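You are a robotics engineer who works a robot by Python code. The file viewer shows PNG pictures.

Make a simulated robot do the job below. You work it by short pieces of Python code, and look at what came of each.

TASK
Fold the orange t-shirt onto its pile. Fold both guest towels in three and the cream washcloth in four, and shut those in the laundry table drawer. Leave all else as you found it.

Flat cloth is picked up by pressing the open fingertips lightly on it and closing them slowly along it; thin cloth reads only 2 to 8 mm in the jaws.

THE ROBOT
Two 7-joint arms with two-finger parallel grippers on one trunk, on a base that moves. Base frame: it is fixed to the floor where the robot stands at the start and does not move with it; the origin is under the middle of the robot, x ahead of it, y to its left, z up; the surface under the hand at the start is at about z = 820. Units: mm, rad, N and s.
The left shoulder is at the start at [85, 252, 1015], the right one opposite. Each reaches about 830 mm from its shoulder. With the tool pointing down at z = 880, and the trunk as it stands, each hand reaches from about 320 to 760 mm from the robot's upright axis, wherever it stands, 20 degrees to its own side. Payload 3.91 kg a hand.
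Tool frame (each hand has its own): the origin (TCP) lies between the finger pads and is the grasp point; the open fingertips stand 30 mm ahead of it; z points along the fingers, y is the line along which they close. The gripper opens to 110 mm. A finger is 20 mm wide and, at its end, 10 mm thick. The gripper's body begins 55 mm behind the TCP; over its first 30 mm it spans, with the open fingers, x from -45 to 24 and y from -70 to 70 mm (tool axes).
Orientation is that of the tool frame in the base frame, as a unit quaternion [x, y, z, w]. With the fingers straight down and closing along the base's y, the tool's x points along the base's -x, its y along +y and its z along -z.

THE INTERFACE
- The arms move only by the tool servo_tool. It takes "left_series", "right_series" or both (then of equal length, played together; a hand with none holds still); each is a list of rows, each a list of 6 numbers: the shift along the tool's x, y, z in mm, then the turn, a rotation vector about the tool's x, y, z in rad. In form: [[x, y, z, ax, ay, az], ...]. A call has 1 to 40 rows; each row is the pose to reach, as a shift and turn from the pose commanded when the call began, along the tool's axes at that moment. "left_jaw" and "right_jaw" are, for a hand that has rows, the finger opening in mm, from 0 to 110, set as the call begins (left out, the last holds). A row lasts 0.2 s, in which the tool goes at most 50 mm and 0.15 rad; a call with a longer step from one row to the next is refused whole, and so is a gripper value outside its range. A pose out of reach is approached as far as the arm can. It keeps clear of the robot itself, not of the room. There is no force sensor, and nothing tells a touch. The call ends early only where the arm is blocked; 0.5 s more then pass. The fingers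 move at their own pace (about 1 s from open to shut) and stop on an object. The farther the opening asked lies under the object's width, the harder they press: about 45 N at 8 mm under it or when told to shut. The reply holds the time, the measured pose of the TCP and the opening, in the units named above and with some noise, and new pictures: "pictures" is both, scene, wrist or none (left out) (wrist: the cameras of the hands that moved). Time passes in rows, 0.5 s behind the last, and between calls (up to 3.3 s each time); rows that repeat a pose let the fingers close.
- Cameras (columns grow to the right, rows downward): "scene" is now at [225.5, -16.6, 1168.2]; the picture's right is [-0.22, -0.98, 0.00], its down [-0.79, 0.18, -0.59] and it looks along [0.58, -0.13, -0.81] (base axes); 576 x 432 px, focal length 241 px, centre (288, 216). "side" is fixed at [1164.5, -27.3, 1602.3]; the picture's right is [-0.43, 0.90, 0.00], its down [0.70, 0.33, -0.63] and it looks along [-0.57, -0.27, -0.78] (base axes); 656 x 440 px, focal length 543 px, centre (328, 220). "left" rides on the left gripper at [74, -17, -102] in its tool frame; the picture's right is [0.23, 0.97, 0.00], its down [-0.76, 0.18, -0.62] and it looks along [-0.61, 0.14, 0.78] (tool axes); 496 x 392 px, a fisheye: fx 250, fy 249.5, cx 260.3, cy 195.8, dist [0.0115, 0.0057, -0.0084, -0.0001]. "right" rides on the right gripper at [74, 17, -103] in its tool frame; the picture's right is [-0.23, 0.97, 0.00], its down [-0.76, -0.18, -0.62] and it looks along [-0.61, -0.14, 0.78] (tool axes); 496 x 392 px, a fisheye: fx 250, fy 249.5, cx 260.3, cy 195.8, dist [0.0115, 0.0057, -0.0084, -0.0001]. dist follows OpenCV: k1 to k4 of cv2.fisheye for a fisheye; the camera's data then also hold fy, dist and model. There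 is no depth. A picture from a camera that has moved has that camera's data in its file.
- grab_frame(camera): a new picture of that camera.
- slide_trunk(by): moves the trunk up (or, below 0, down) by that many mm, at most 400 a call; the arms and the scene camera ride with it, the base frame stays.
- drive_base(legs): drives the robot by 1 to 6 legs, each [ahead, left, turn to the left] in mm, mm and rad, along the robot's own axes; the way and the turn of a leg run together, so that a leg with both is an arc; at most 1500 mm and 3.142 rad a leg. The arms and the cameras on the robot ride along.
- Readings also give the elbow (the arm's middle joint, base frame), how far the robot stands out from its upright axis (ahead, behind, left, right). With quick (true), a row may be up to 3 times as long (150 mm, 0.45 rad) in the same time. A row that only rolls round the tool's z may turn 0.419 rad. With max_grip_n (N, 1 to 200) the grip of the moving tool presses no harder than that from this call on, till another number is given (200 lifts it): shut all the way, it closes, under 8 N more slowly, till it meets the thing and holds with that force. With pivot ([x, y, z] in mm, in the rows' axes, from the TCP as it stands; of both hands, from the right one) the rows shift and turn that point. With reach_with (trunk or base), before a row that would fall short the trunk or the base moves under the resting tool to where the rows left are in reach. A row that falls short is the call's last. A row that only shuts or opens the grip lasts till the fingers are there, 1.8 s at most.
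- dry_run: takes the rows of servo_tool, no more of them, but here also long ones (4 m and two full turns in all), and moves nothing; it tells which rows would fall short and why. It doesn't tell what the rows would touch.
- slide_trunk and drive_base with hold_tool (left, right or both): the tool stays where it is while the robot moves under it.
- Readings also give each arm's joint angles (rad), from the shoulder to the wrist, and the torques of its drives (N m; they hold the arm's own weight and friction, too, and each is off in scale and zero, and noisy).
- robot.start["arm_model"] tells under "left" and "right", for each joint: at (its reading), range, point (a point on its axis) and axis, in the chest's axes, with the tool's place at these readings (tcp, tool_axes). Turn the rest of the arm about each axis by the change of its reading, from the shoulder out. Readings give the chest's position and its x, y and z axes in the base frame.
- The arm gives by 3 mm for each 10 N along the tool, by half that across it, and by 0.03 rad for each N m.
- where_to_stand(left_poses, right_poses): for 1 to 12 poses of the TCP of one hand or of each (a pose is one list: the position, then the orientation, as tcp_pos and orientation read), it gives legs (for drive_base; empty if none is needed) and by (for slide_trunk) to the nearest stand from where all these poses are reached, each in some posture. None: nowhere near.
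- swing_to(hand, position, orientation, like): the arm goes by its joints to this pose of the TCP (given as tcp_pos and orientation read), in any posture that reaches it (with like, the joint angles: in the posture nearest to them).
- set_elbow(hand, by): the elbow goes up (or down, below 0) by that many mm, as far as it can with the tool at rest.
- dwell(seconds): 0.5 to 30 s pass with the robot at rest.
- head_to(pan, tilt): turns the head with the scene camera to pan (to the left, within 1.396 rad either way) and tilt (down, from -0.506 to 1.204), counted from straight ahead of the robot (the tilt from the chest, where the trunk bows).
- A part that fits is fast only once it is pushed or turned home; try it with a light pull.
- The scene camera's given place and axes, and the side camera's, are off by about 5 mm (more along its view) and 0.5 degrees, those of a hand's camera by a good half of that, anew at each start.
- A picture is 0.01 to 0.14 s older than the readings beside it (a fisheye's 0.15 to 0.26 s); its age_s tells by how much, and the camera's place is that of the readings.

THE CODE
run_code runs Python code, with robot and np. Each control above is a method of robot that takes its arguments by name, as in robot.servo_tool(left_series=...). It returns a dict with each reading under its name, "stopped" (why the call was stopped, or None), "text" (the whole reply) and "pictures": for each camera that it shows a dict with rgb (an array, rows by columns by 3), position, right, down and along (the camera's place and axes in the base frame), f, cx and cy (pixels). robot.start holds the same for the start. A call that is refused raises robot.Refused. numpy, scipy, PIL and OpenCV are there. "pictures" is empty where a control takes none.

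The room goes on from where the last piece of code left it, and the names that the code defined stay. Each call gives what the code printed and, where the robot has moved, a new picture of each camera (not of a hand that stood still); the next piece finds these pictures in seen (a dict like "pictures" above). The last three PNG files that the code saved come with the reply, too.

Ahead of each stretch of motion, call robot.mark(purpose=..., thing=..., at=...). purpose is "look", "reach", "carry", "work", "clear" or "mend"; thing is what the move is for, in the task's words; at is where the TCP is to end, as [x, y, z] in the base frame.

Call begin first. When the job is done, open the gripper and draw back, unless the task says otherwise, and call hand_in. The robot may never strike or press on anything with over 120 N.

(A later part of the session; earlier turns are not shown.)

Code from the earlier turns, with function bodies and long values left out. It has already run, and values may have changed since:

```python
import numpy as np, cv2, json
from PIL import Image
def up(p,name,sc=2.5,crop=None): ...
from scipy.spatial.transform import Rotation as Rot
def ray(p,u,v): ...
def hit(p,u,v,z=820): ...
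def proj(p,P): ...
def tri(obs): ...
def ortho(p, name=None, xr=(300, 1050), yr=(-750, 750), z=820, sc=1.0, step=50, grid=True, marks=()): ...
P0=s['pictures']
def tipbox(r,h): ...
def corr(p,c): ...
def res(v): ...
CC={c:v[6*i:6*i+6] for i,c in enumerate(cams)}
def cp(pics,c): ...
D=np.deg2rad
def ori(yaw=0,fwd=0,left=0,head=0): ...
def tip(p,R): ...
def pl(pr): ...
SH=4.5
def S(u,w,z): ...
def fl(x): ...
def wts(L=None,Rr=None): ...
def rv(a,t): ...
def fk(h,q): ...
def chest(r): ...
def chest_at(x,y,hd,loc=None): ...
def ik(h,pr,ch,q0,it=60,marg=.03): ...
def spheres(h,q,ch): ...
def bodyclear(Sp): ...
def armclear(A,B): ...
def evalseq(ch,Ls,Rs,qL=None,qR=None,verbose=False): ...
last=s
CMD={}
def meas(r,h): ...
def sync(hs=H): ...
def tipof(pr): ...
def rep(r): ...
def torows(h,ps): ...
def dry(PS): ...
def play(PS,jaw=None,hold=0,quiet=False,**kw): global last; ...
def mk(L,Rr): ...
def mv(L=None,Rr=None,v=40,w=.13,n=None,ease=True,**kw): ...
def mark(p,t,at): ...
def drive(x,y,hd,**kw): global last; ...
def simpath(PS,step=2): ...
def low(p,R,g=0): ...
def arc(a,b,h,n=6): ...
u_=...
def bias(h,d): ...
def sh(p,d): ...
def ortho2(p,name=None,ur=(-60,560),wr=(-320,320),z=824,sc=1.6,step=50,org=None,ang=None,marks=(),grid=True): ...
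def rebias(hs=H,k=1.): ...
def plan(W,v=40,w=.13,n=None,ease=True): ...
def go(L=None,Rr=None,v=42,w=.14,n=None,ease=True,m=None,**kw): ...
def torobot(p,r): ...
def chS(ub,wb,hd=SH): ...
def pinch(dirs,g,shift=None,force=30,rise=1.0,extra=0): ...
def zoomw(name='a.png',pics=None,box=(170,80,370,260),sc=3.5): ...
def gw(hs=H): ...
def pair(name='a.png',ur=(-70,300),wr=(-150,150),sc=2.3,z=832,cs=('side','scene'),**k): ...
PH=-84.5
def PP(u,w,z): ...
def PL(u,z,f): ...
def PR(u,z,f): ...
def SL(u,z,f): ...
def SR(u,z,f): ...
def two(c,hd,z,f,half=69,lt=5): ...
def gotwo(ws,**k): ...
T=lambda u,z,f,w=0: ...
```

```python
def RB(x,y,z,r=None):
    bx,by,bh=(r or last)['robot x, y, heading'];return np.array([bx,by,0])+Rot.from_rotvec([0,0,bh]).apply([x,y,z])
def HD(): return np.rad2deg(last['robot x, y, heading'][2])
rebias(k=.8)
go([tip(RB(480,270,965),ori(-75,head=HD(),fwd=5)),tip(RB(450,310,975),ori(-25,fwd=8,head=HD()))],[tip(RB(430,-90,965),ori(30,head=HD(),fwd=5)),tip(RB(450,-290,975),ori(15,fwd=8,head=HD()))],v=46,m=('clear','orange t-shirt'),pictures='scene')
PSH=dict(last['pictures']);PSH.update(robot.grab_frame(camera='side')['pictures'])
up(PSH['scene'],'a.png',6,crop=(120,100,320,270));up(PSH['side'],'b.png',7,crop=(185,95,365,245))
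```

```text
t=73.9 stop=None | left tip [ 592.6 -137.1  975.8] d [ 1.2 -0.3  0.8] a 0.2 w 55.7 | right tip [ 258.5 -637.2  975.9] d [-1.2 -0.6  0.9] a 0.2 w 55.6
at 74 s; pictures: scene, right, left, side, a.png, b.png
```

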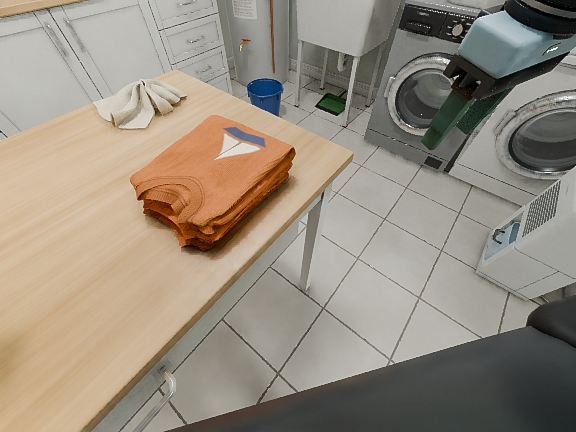

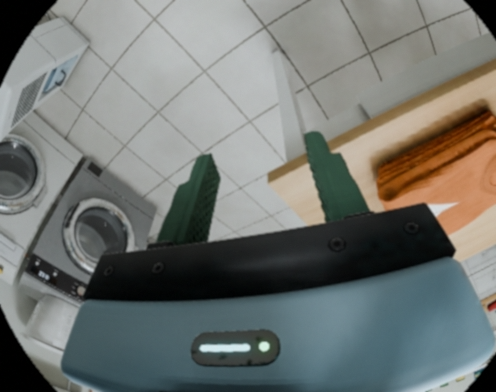

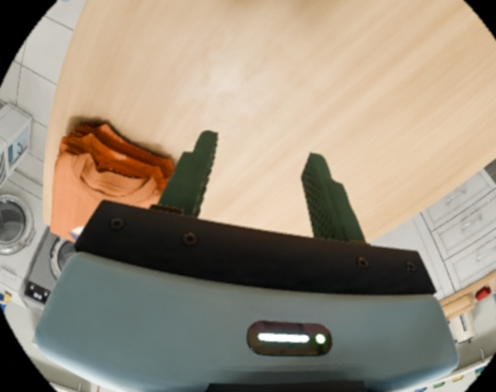

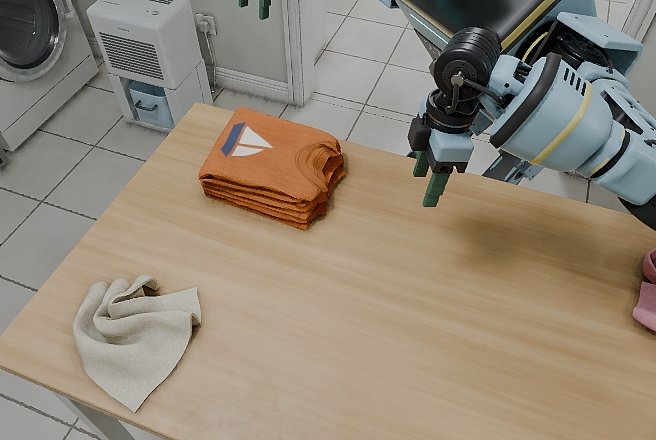

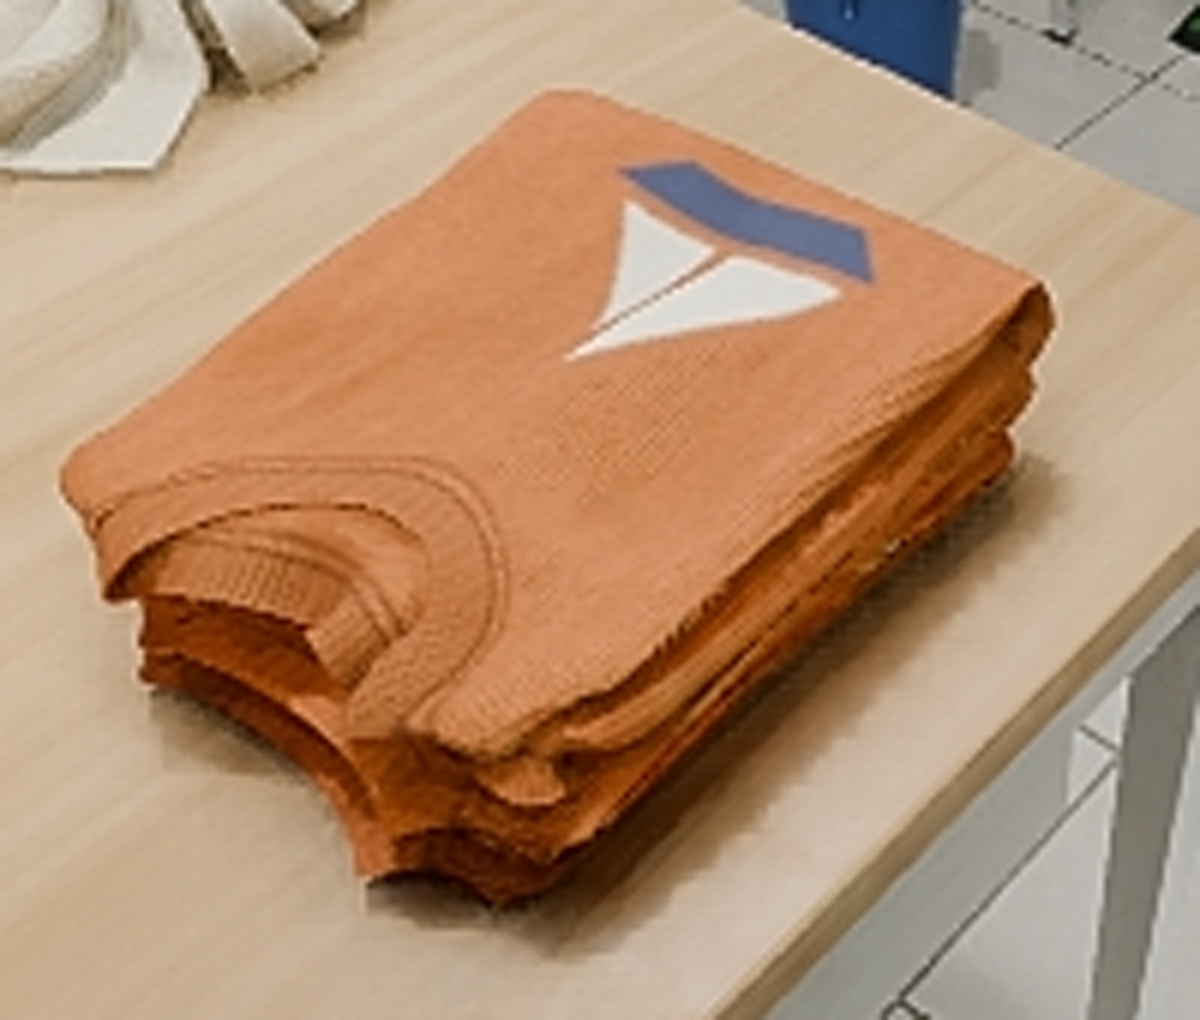

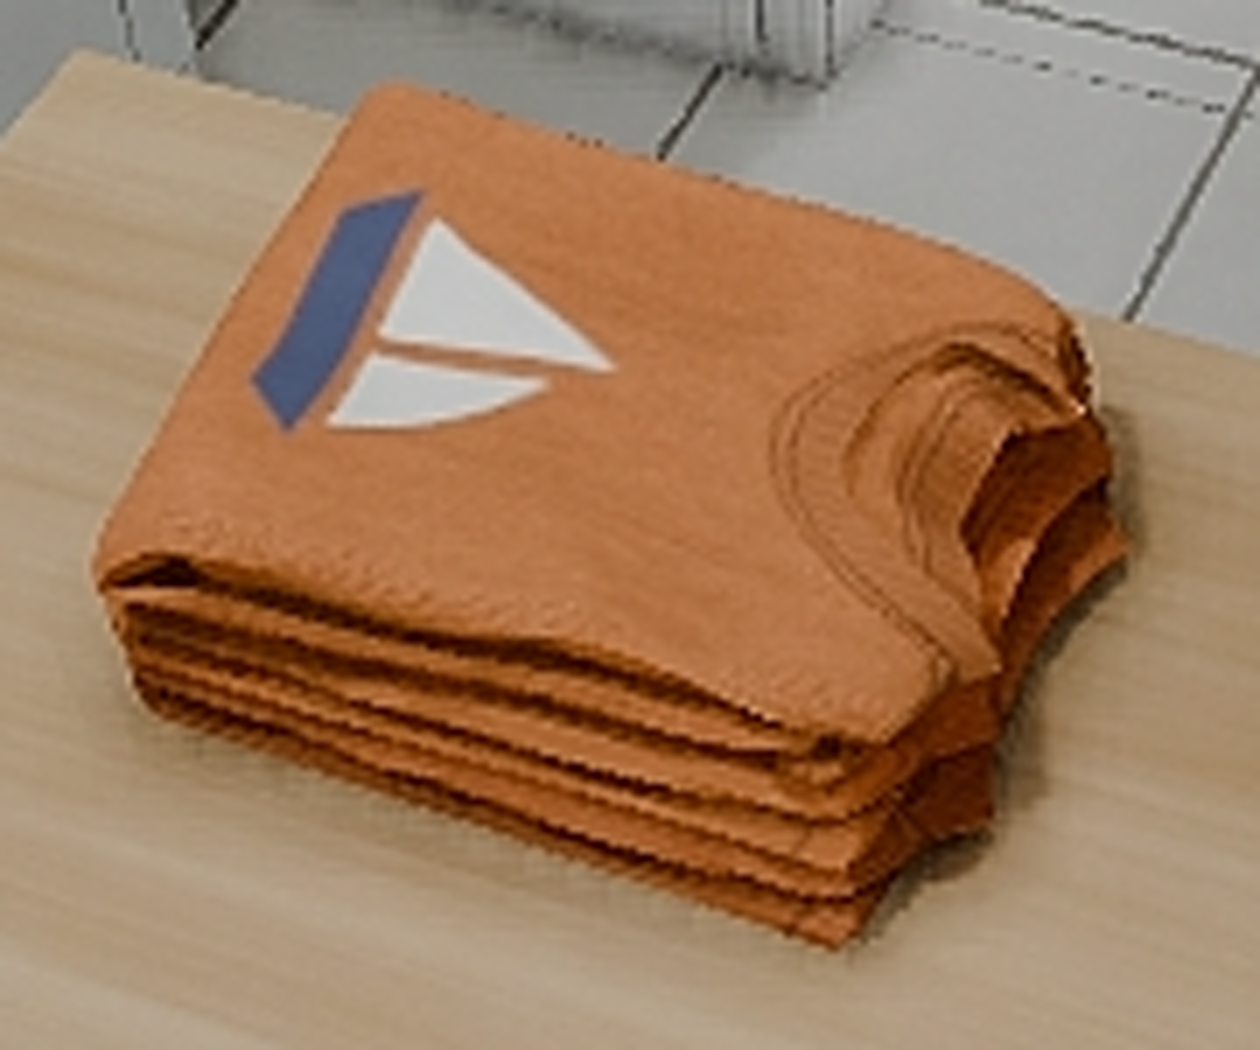

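```python
mark('look','guest towels',CMD['left'][0])
last=robot.head_to(pan=1.25,tilt=0.7);PT0=last['pictures'];up(PT0['scene'],'a.png',2.4)
```

```text
at 76 s; pictures: scene, side, a.png
```

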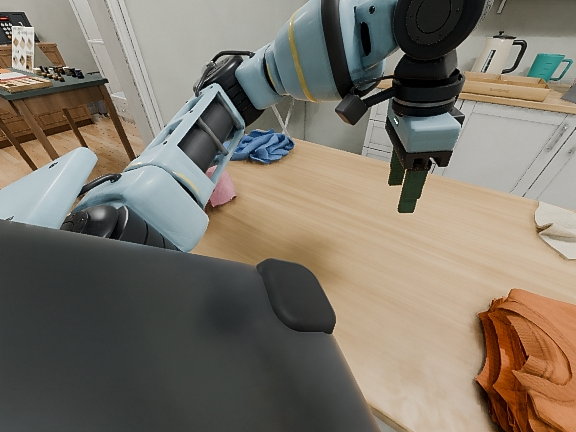

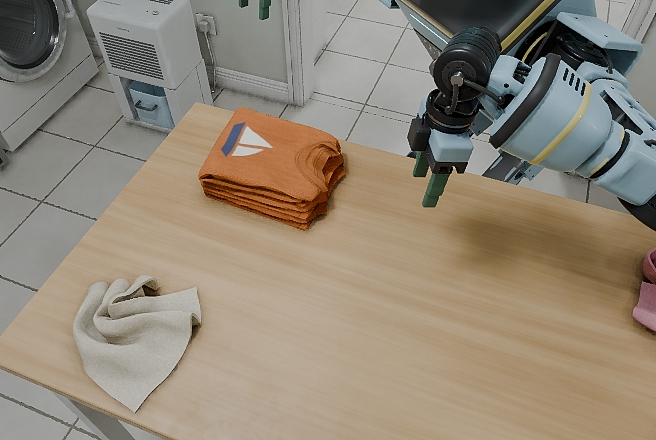

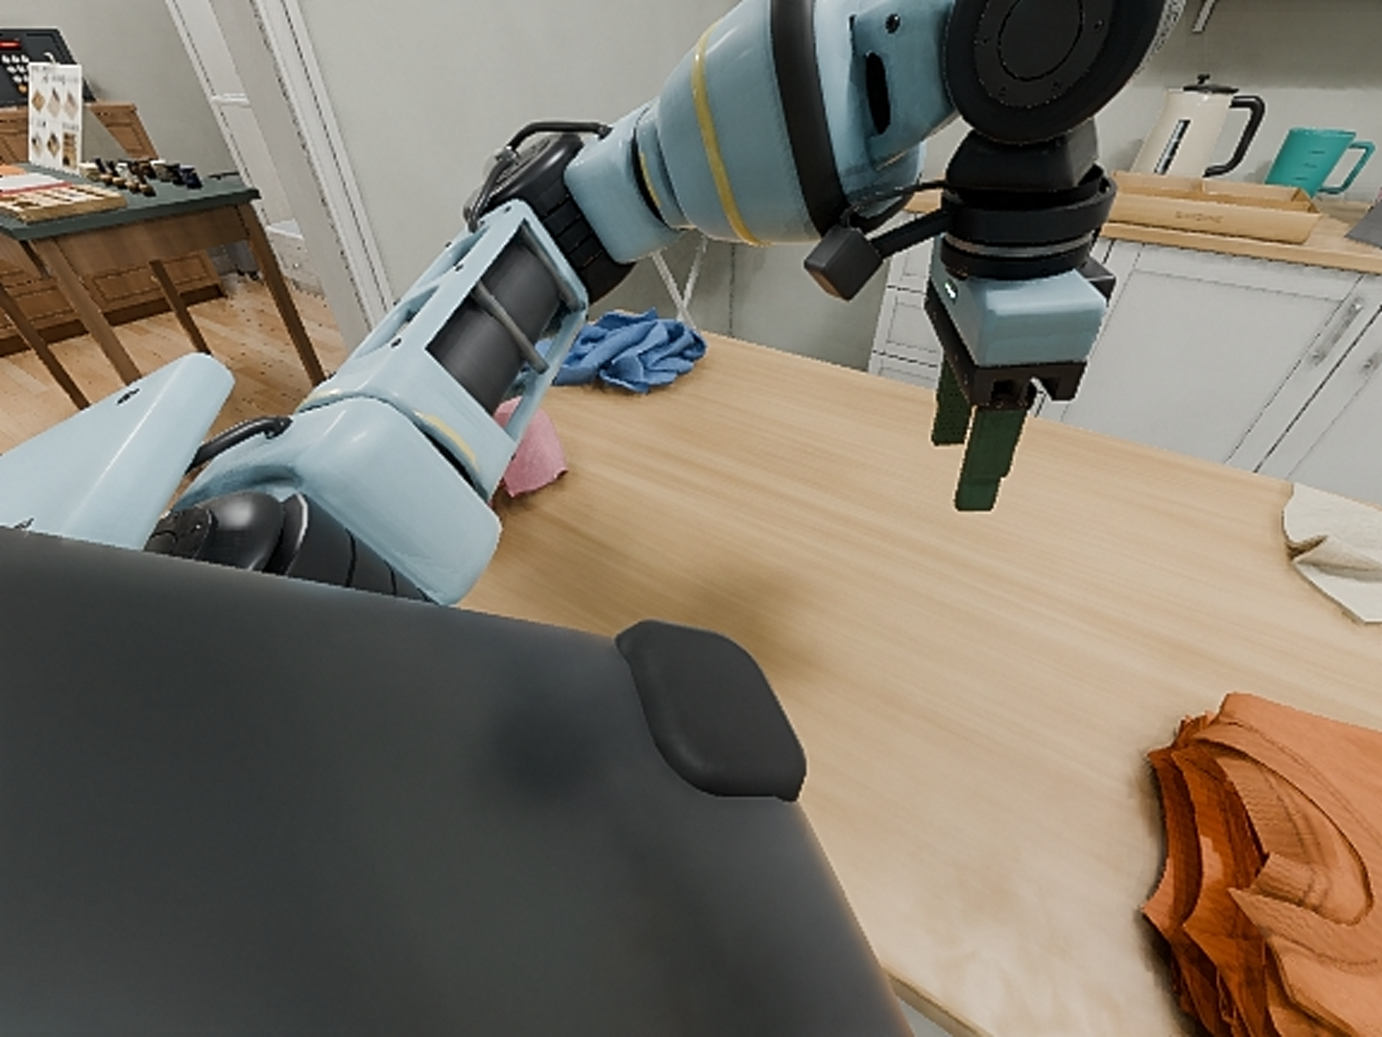

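```python
mark('reach','pink guest towel',[520,330,900])
drive(85,170,SH)
last=robot.head_to(pan=0.2,tilt=0.95);PT1=dict(last['pictures']);PT1.update(gw())
up(PT1['scene'],'a.png',2.5);up(PT1['left'],'b.png',2.5)
```

```text
None [92.0, 172.6, 0.072] [159.1, 178.3, 1025.3]
t=79.3 stop=None | left tip [513.6 513.5 975.6] d [0. 0. 0.] a 0.0 w 55.7 | right tip [557.8 -85.7 974.3] d [0. 0. 0.] a 0.0 w 55.6
at 81 s; pictures: scene, right, left, side, a.png, b.png
```

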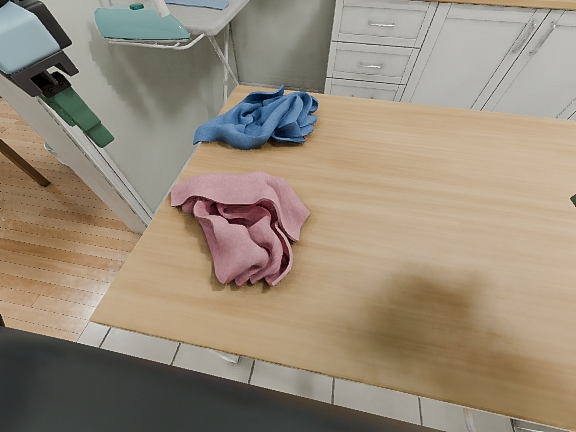

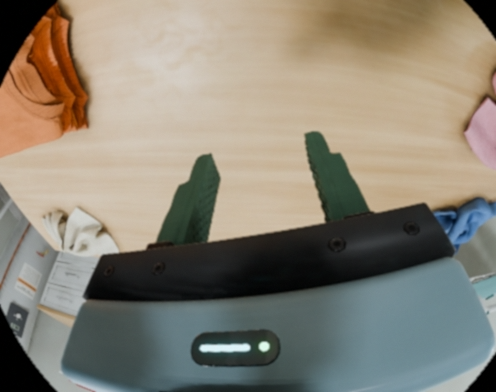

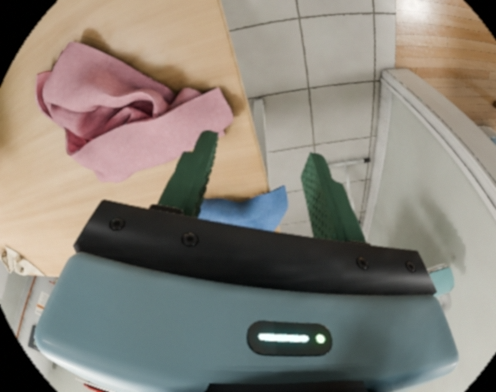

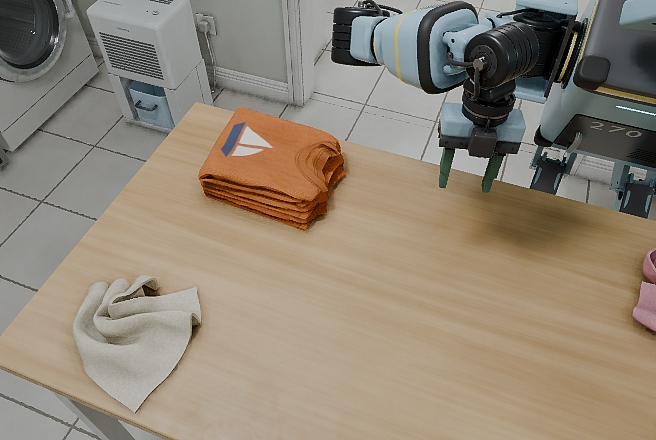

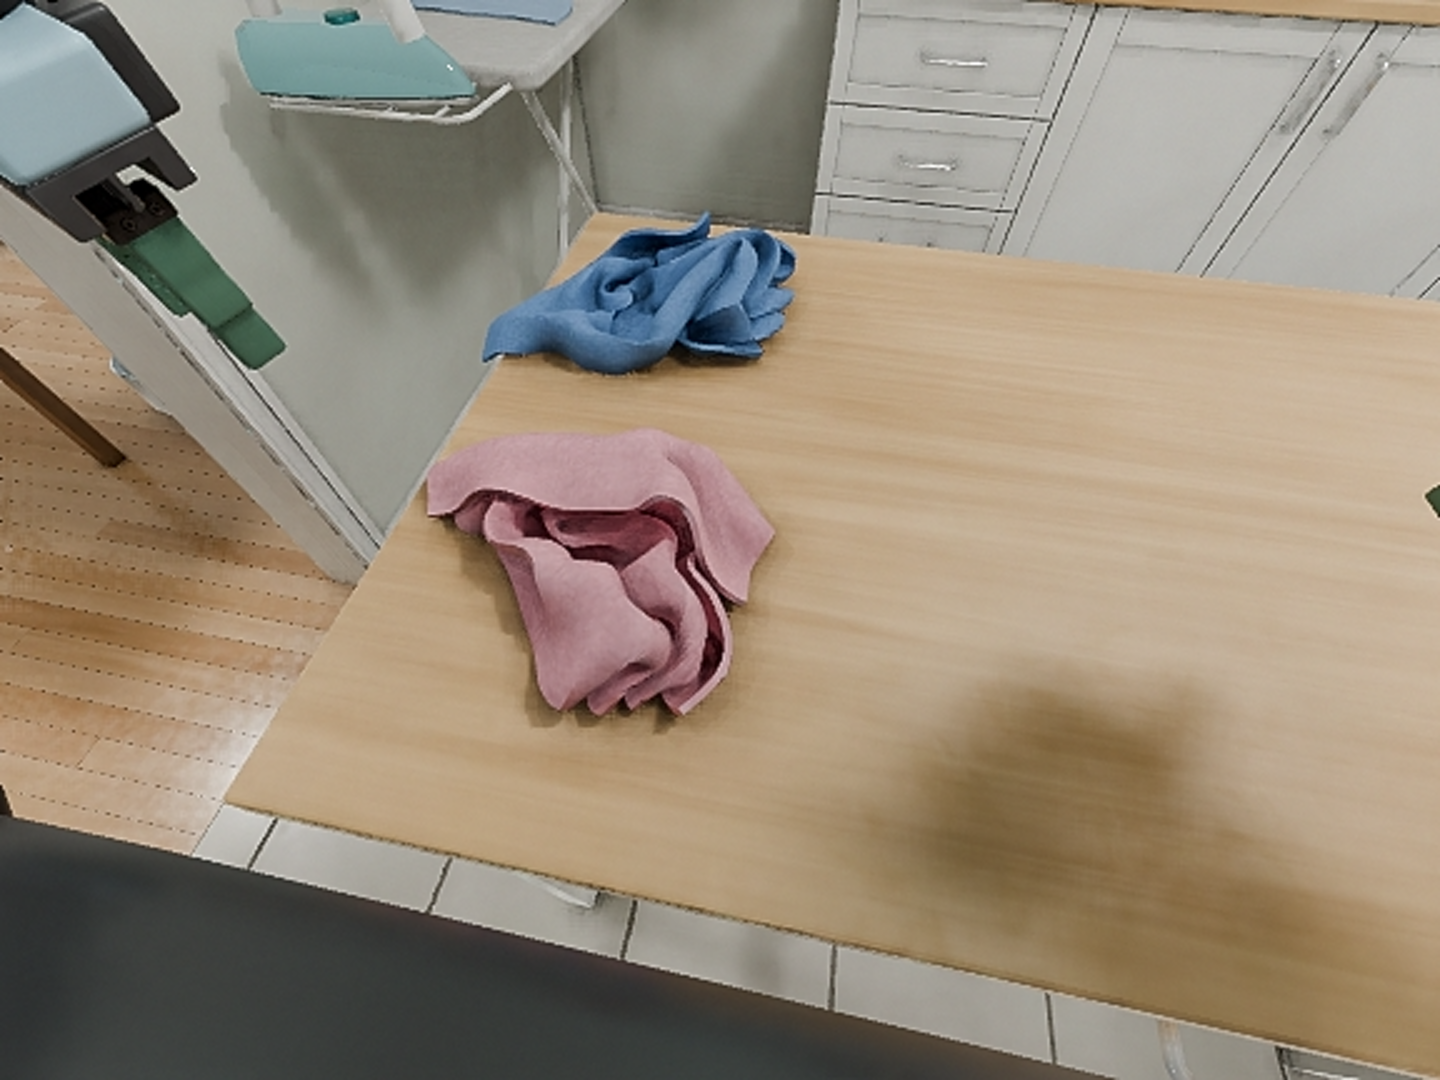

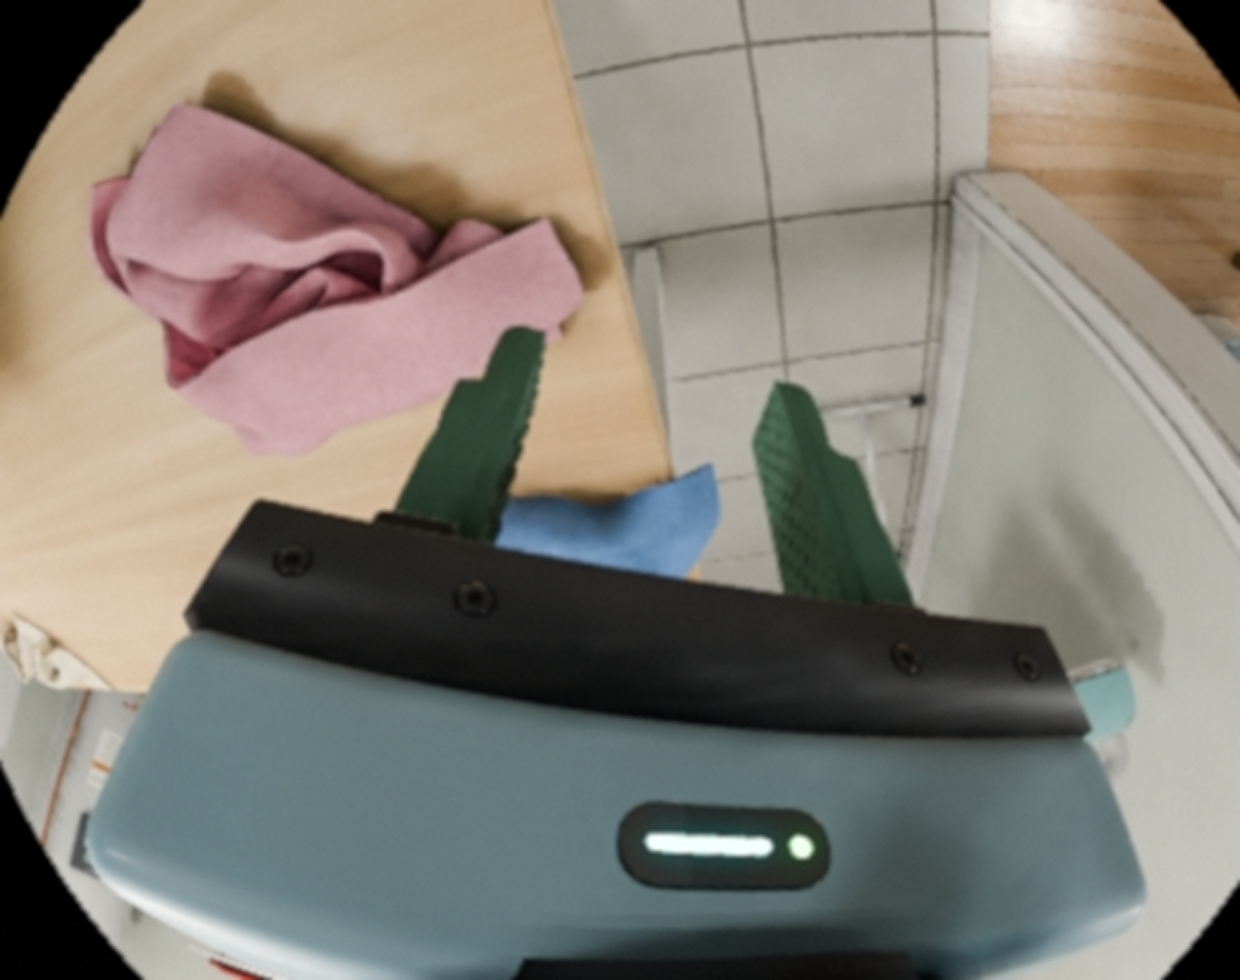

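```python
def grab(c,n=4):
    ps=[robot.grab_frame(camera=c)['pictures'][c] for _ in range(n)]
    q=dict(ps[-1]);q['rgb']=np.mean([p['rgb'].astype(float) for p in ps],0).round().astype(np.uint8)
    for k in('position','right','down','along'): q[k]=np.mean([p[k] for p in ps],0)
    return corr(q,CC[c])
def zoom(p,box,sc,name=None,step=20,pts=(),gam=1.):
    im=p['rgb'][box[1]:box[3],box[0]:box[2]]
    if gam!=1: im=(255*(im/255.)**gam).astype(np.uint8)
    im=np.ascontiguousarray(cv2.resize(im,None,fx=sc,fy=sc,interpolation=cv2.INTER_CUBIC))
    f=lambda a,o:int(round((a-o+.5)*sc-.5))
    for u in range(-(-box[0]//step)*step,box[2],step):
        cv2.line(im,(f(u,box[0]),0),(f(u,box[0]),8),(255,0,0),1);cv2.putText(im,str(u),(f(u,box[0])+2,20),0,.45,(255,0,0),1,cv2.LINE_AA)
    for v in range(-(-box[1]//step)*step,box[3],step):
        cv2.line(im,(0,f(v,box[1])),(8,f(v,box[1])),(255,0,0),1);cv2.putText(im,str(v),(10,f(v,box[1])+4),0,.45,(255,0,0),1,cv2.LINE_AA)
    for i,X in enumerate(pts):
        uv=proj(p,X);cv2.drawMarker(im,(f(uv[0],box[0]),f(uv[1],box[1])),(0,255,0),cv2.MARKER_CROSS,10,1);cv2.putText(im,str(i),(f(uv[0],box[0])+5,f(uv[1],box[1])-5),0,.45,(0,160,0),1,cv2.LINE_AA)
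    if name: Image.fromarray(im).save(name)
    return im
def zp(box,sc): return lambda x,y:(box[0]+(x+.5)/sc-.5,box[1]+(y+.5)/sc-.5)
G1=grab('scene');GL=grab('left')
zoom(G1,(160,160,325,300),8,'a.png');zoom(GL,(25,30,245,195),6,'b.png');zoom(cp(P0,'left'),(335,50,480,215),6,'c.png')
```

```text
at 81 s; pictures: a.png, b.png, c.png
```

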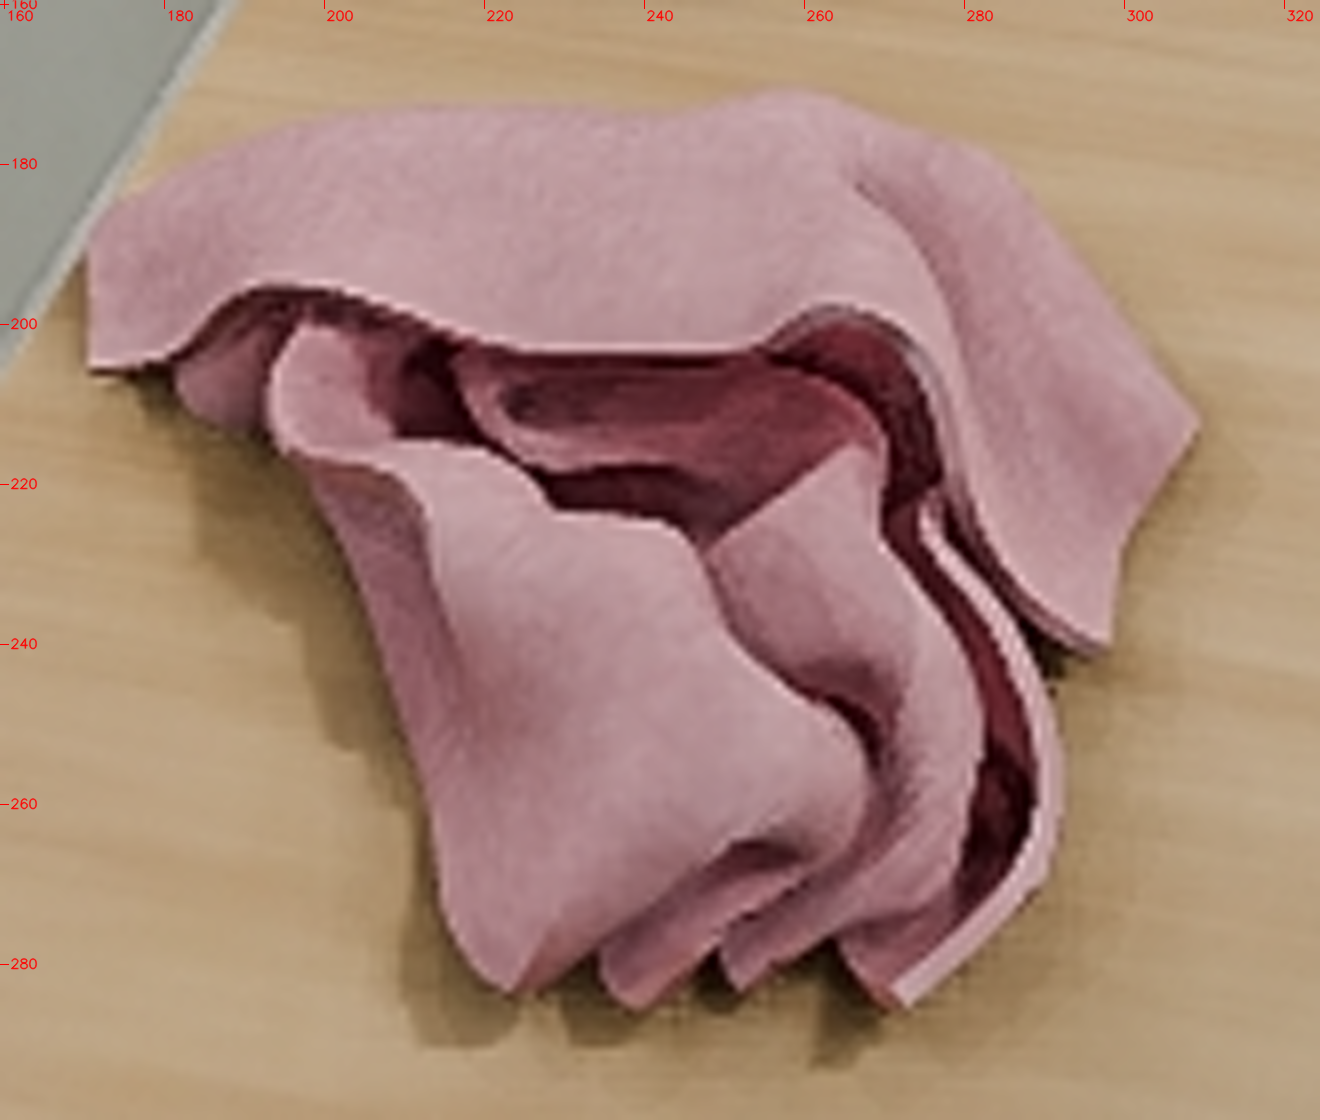

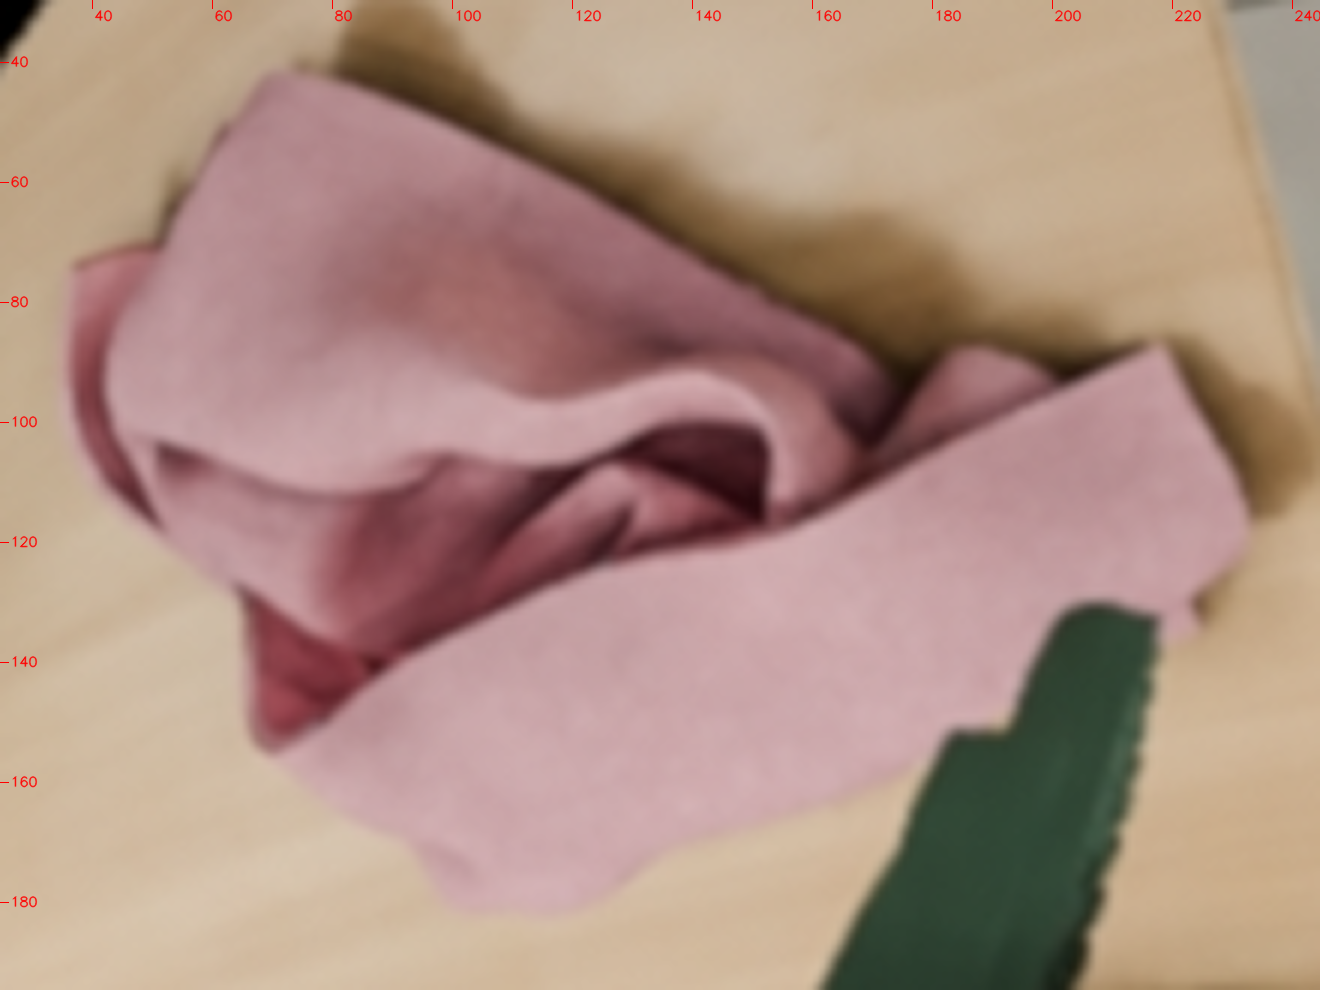

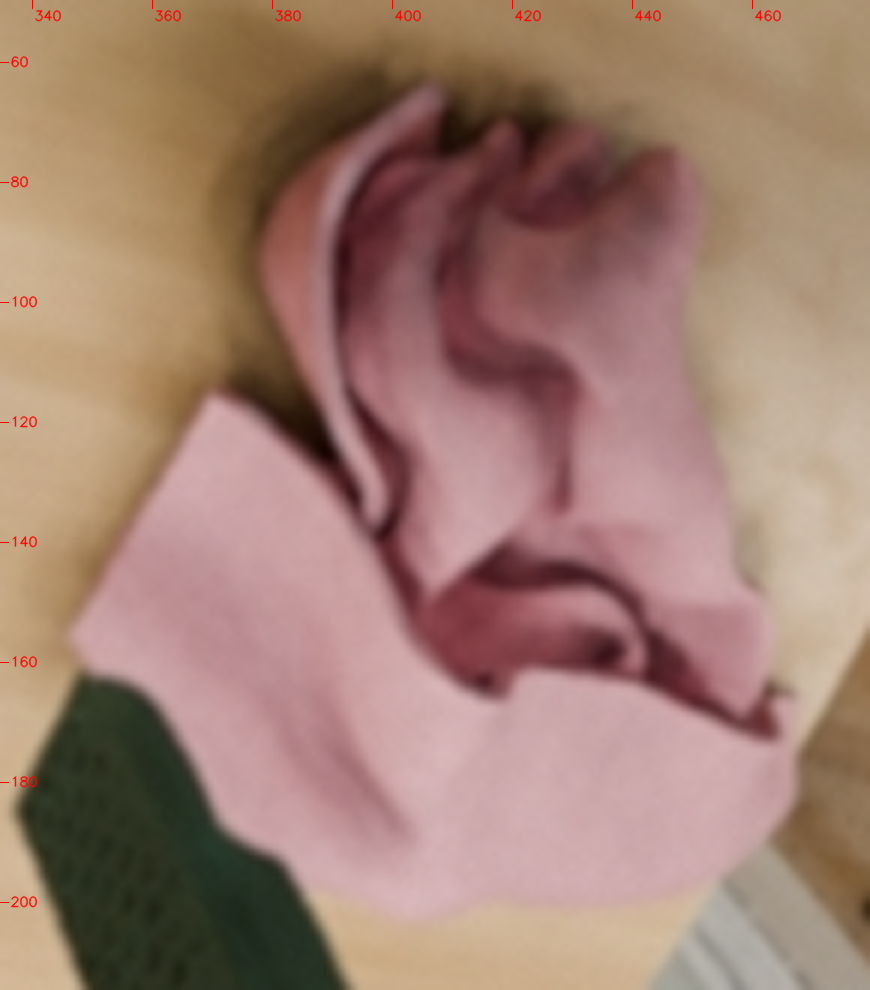

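```python
za=zp((160,160),8);zb=zp((25,30),6);zc=zp((335,50),6);L0=cp(P0,'left');S0=cp(P0,'scene');GS=grab('side')
print('cornerL',tri([(G1,*za(90,365)),(GL,*zb(1162,342))]))
print('foldL',tri([(G1,*za(88,235)),(GL,*zb(1248,520))]))
print('cornerR',tri([(G1,*za(1110,648)),(L0,*zc(215,390)),(S0,96,232)]))
print('foldR',tri([(G1,*za(1200,422)),(L0,*zc(68,637)),(S0,108.5,202)]))
print('hump',tri([(G1,*za(835,305)),(L0,*zc(510,685))]))
zoom(GS,(600,230,656,350),8,'a.png');zoom(S0,(0,165,125,310),7,'b.png')
```

```text
cornerL (array([521.9, 469.4, 825. ]), [0.5, 0.5])
foldL (array([552.5, 481.2, 837.3]), [3.4, 3.4])
cornerR (array([505.3, 231. , 834.5]), [2.1, 0.3, 2.0])
foldR (array([571.2, 226. , 830. ]), [0.8, 0.9, 0.8])
hump (array([526.1, 288.6, 897.3]), [1.7, 1.7])
at 81 s; pictures: a.png, b.png
```

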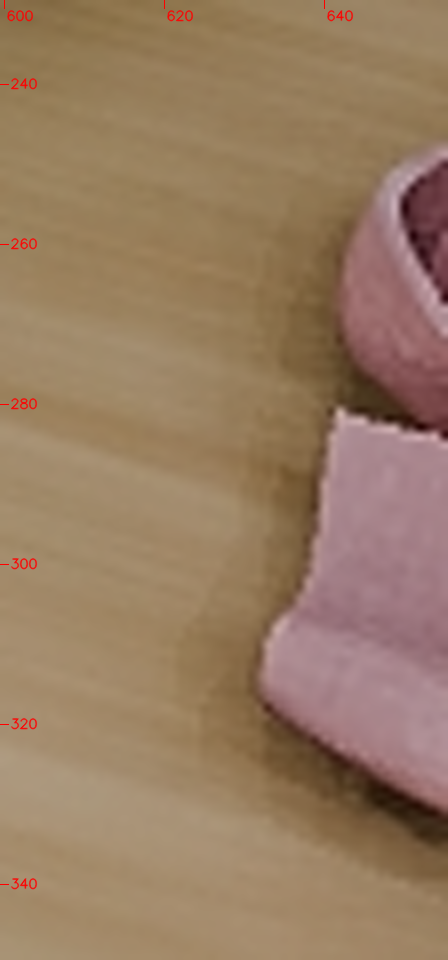

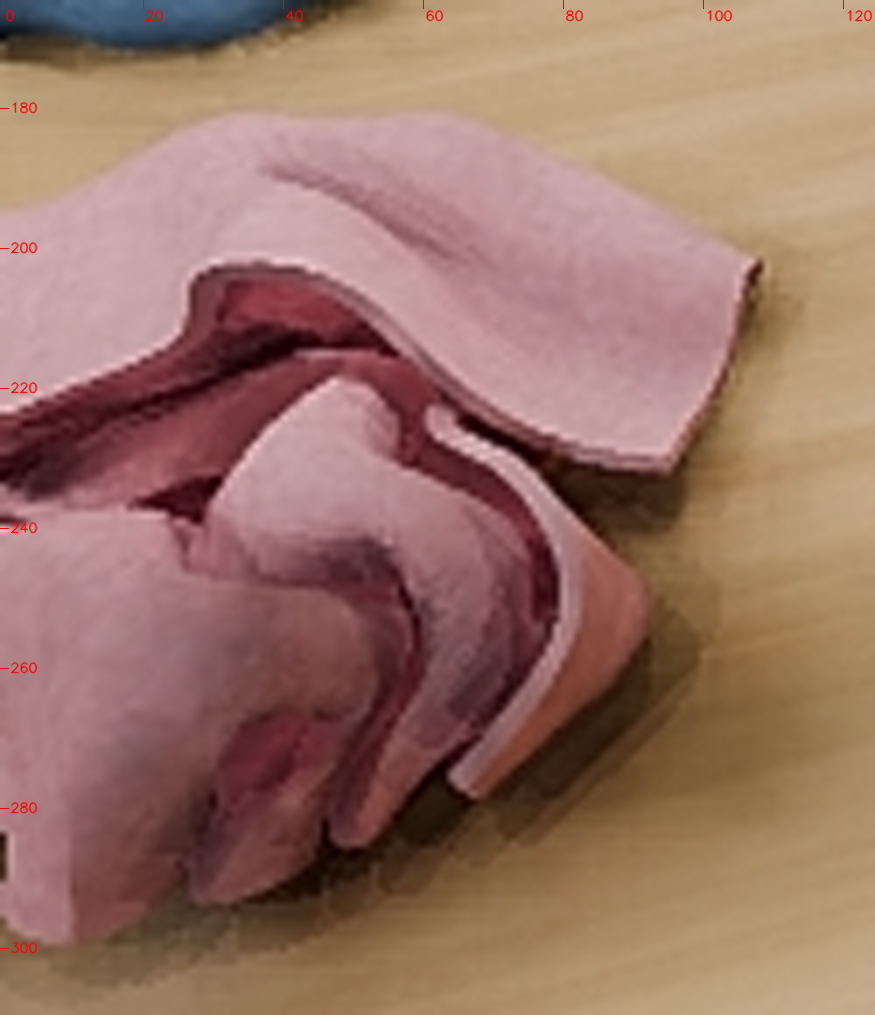

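```python
def hv(a): return np.array([np.cos(D(a)),np.sin(D(a)),0.])
def at(p,z): return np.array([p[0],p[1],z],float)
cL=np.array([522,469,0.]);cR=np.array([505,231,0.]);aL=-32;aR=32
RL=ori(aL-90);RR=ori(aR+90)
gL=tip(at(cL+14*hv(aL),818),RL);gR=tip(at(cR+14*hv(aR),818),RR)
go([tip([530,480,935],ori(-75,fwd=4)),u_(gL,62)],[tip([530,90,945],ori(72,fwd=4)),u_(gR,66)],v=46,m=('reach','pink guest towel'),jaw=42)
GL=grab('left');GR=grab('right')
Image.fromarray(np.hstack([zoom(GL,(100,20,420,240),2.3,pts=[at(cL,825)]),zoom(GR,(100,20,420,240),2.3,pts=[at(cR,834.5)])])).save('a.png')
```

```text
t=84.5 stop=None | left tip [534.4 461.3 880.2] d [ 0.4 -0.2  0.2] a 0.4 w 41.5 | right tip [517.9 238.  884.7] d [ 0.9 -0.4  0.7] a 0.2 w 42.5
at 84 s; pictures: scene, right, left, side, a.png
```

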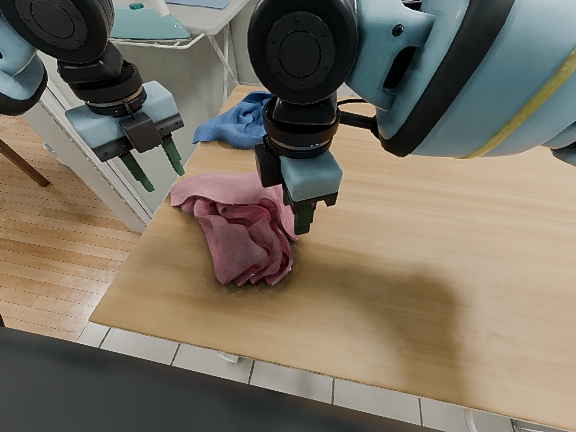

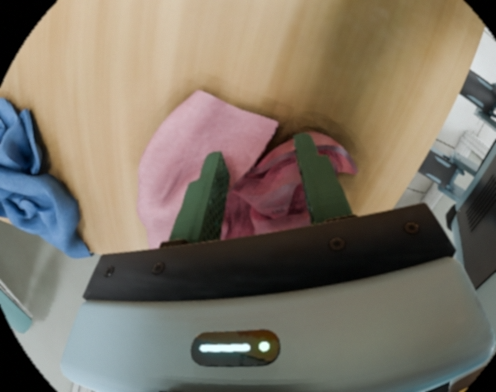

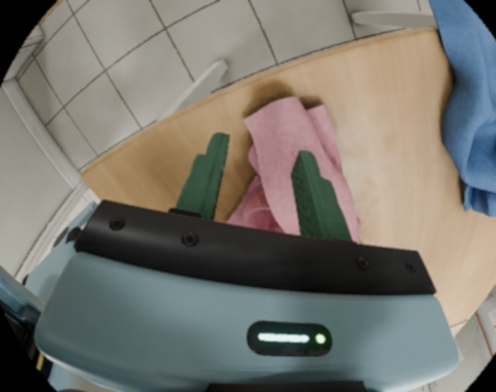

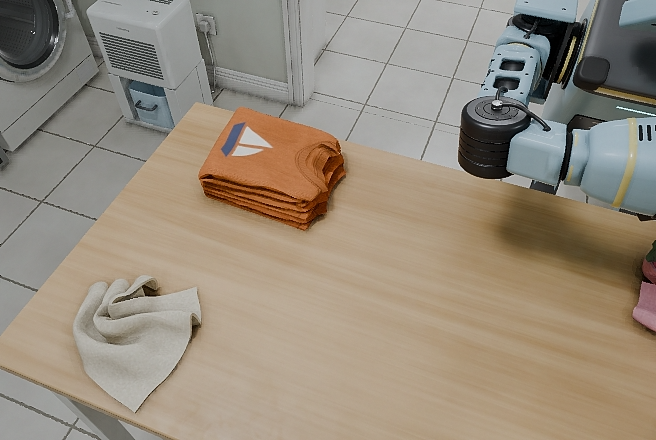

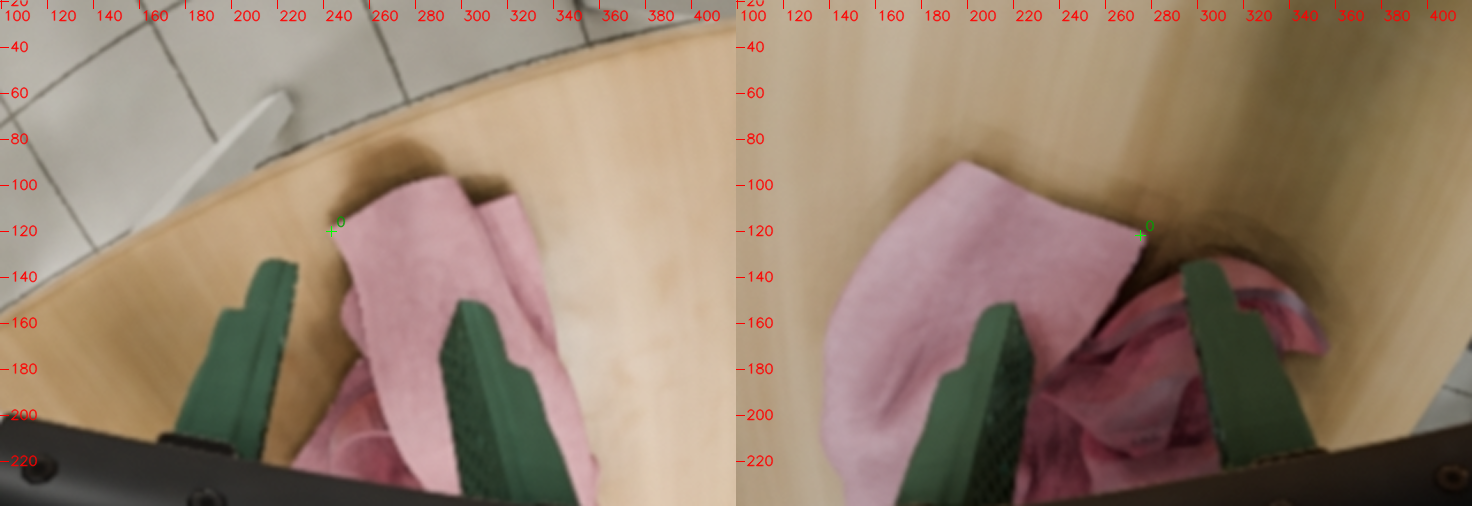

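```python
rebias(k=.8)
gL=tip(at(cL+12*hv(aL),821),RL);gR=tip(at(cR+13*hv(aR),823.5),RR)
go([u_(gL,15),gL],[u_(gR,15),gR],v=[28,12])
GL=grab('left');GR=grab('right')
Image.fromarray(np.hstack([zoom(GL,(160,70,360,230),3.6),zoom(GR,(160,70,360,230),3.6)])).save('a.png')
```

```text
t=85.9 stop=None | left tip [534.4 461.9 829.4] d [ 1.8 -0.5  8.4] a 0.8 w 41.1 | right tip [516.2 240.2 825.7] d [-0.   2.1  2.2] a 0.6 w 42.5
at 86 s; pictures: scene, right, left, side, a.png
```

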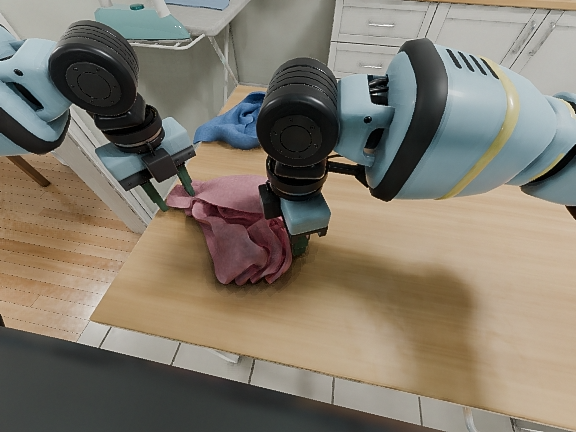

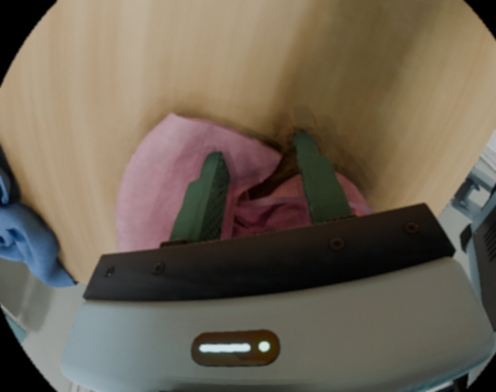

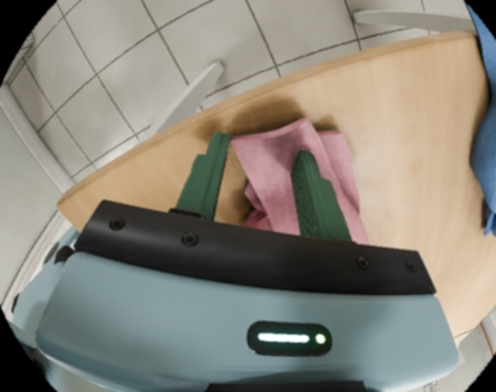

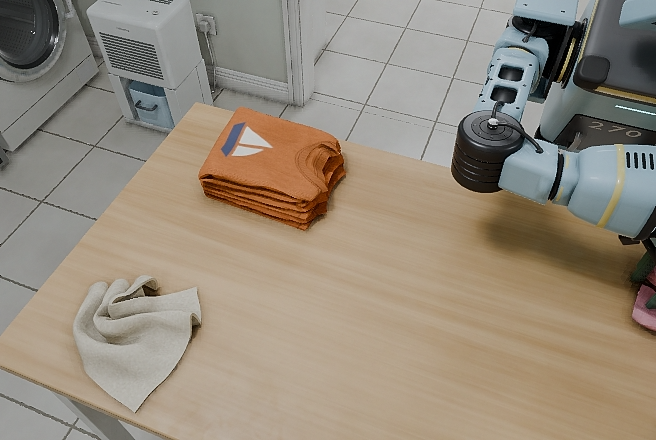

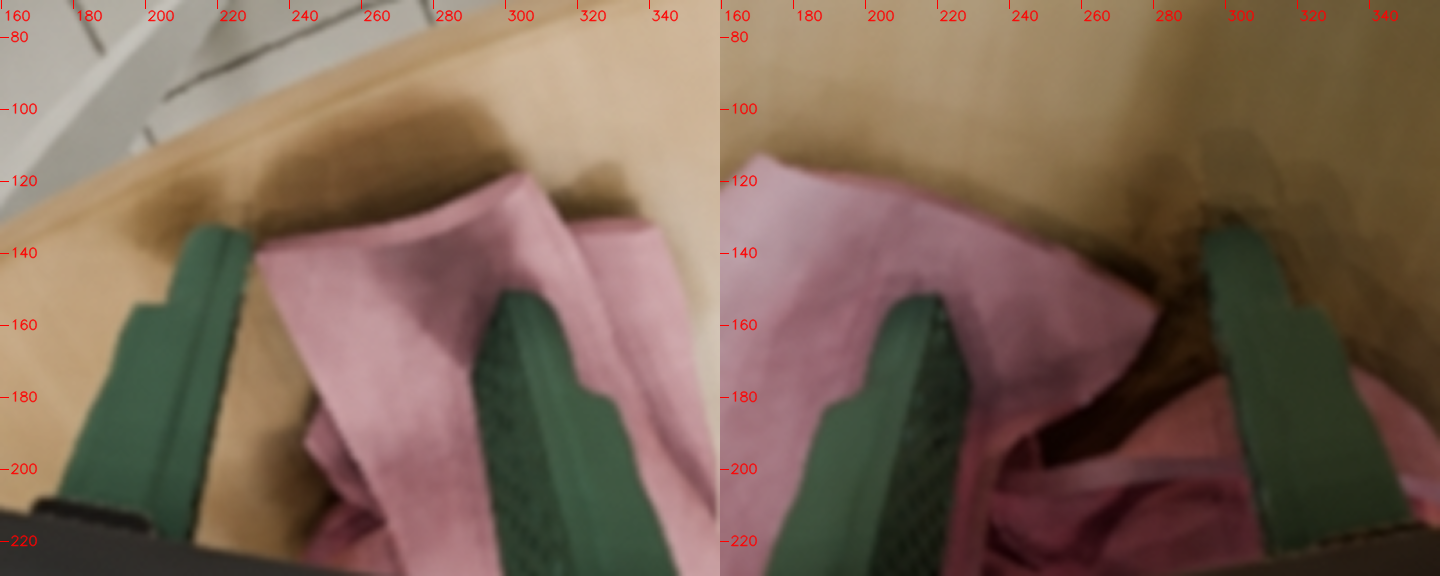

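```python
mv([sh(CMD['left'],[0,0,5])],[sh(CMD['right'],[0,0,-2])],n=1,quiet=True)
pinch({'left':hv(aL),'right':hv(aR)},42,force=40,rise=1)
zoomw('a.png',gw())
```

```text
t=89.0 stop=None | left tip [543.9 454.9 830. ] d [-1.1  0.2  4. ] a 0.3 w 8.6 | right tip [528.2 246.6 825.5] d [-0.5  0.6  4. ] a 0.4 w 3.9 
t=89.8 stop=None | left tip [546.  454.8 831.5] d [-0.   0.7  4.5] a 0.6 w 5.2 | right tip [528.7 247.7 825.8] d [-1.1  1.3  3.3] a 0.4 w 2.5
at 90 s; pictures: scene, right, left, side, a.png
```

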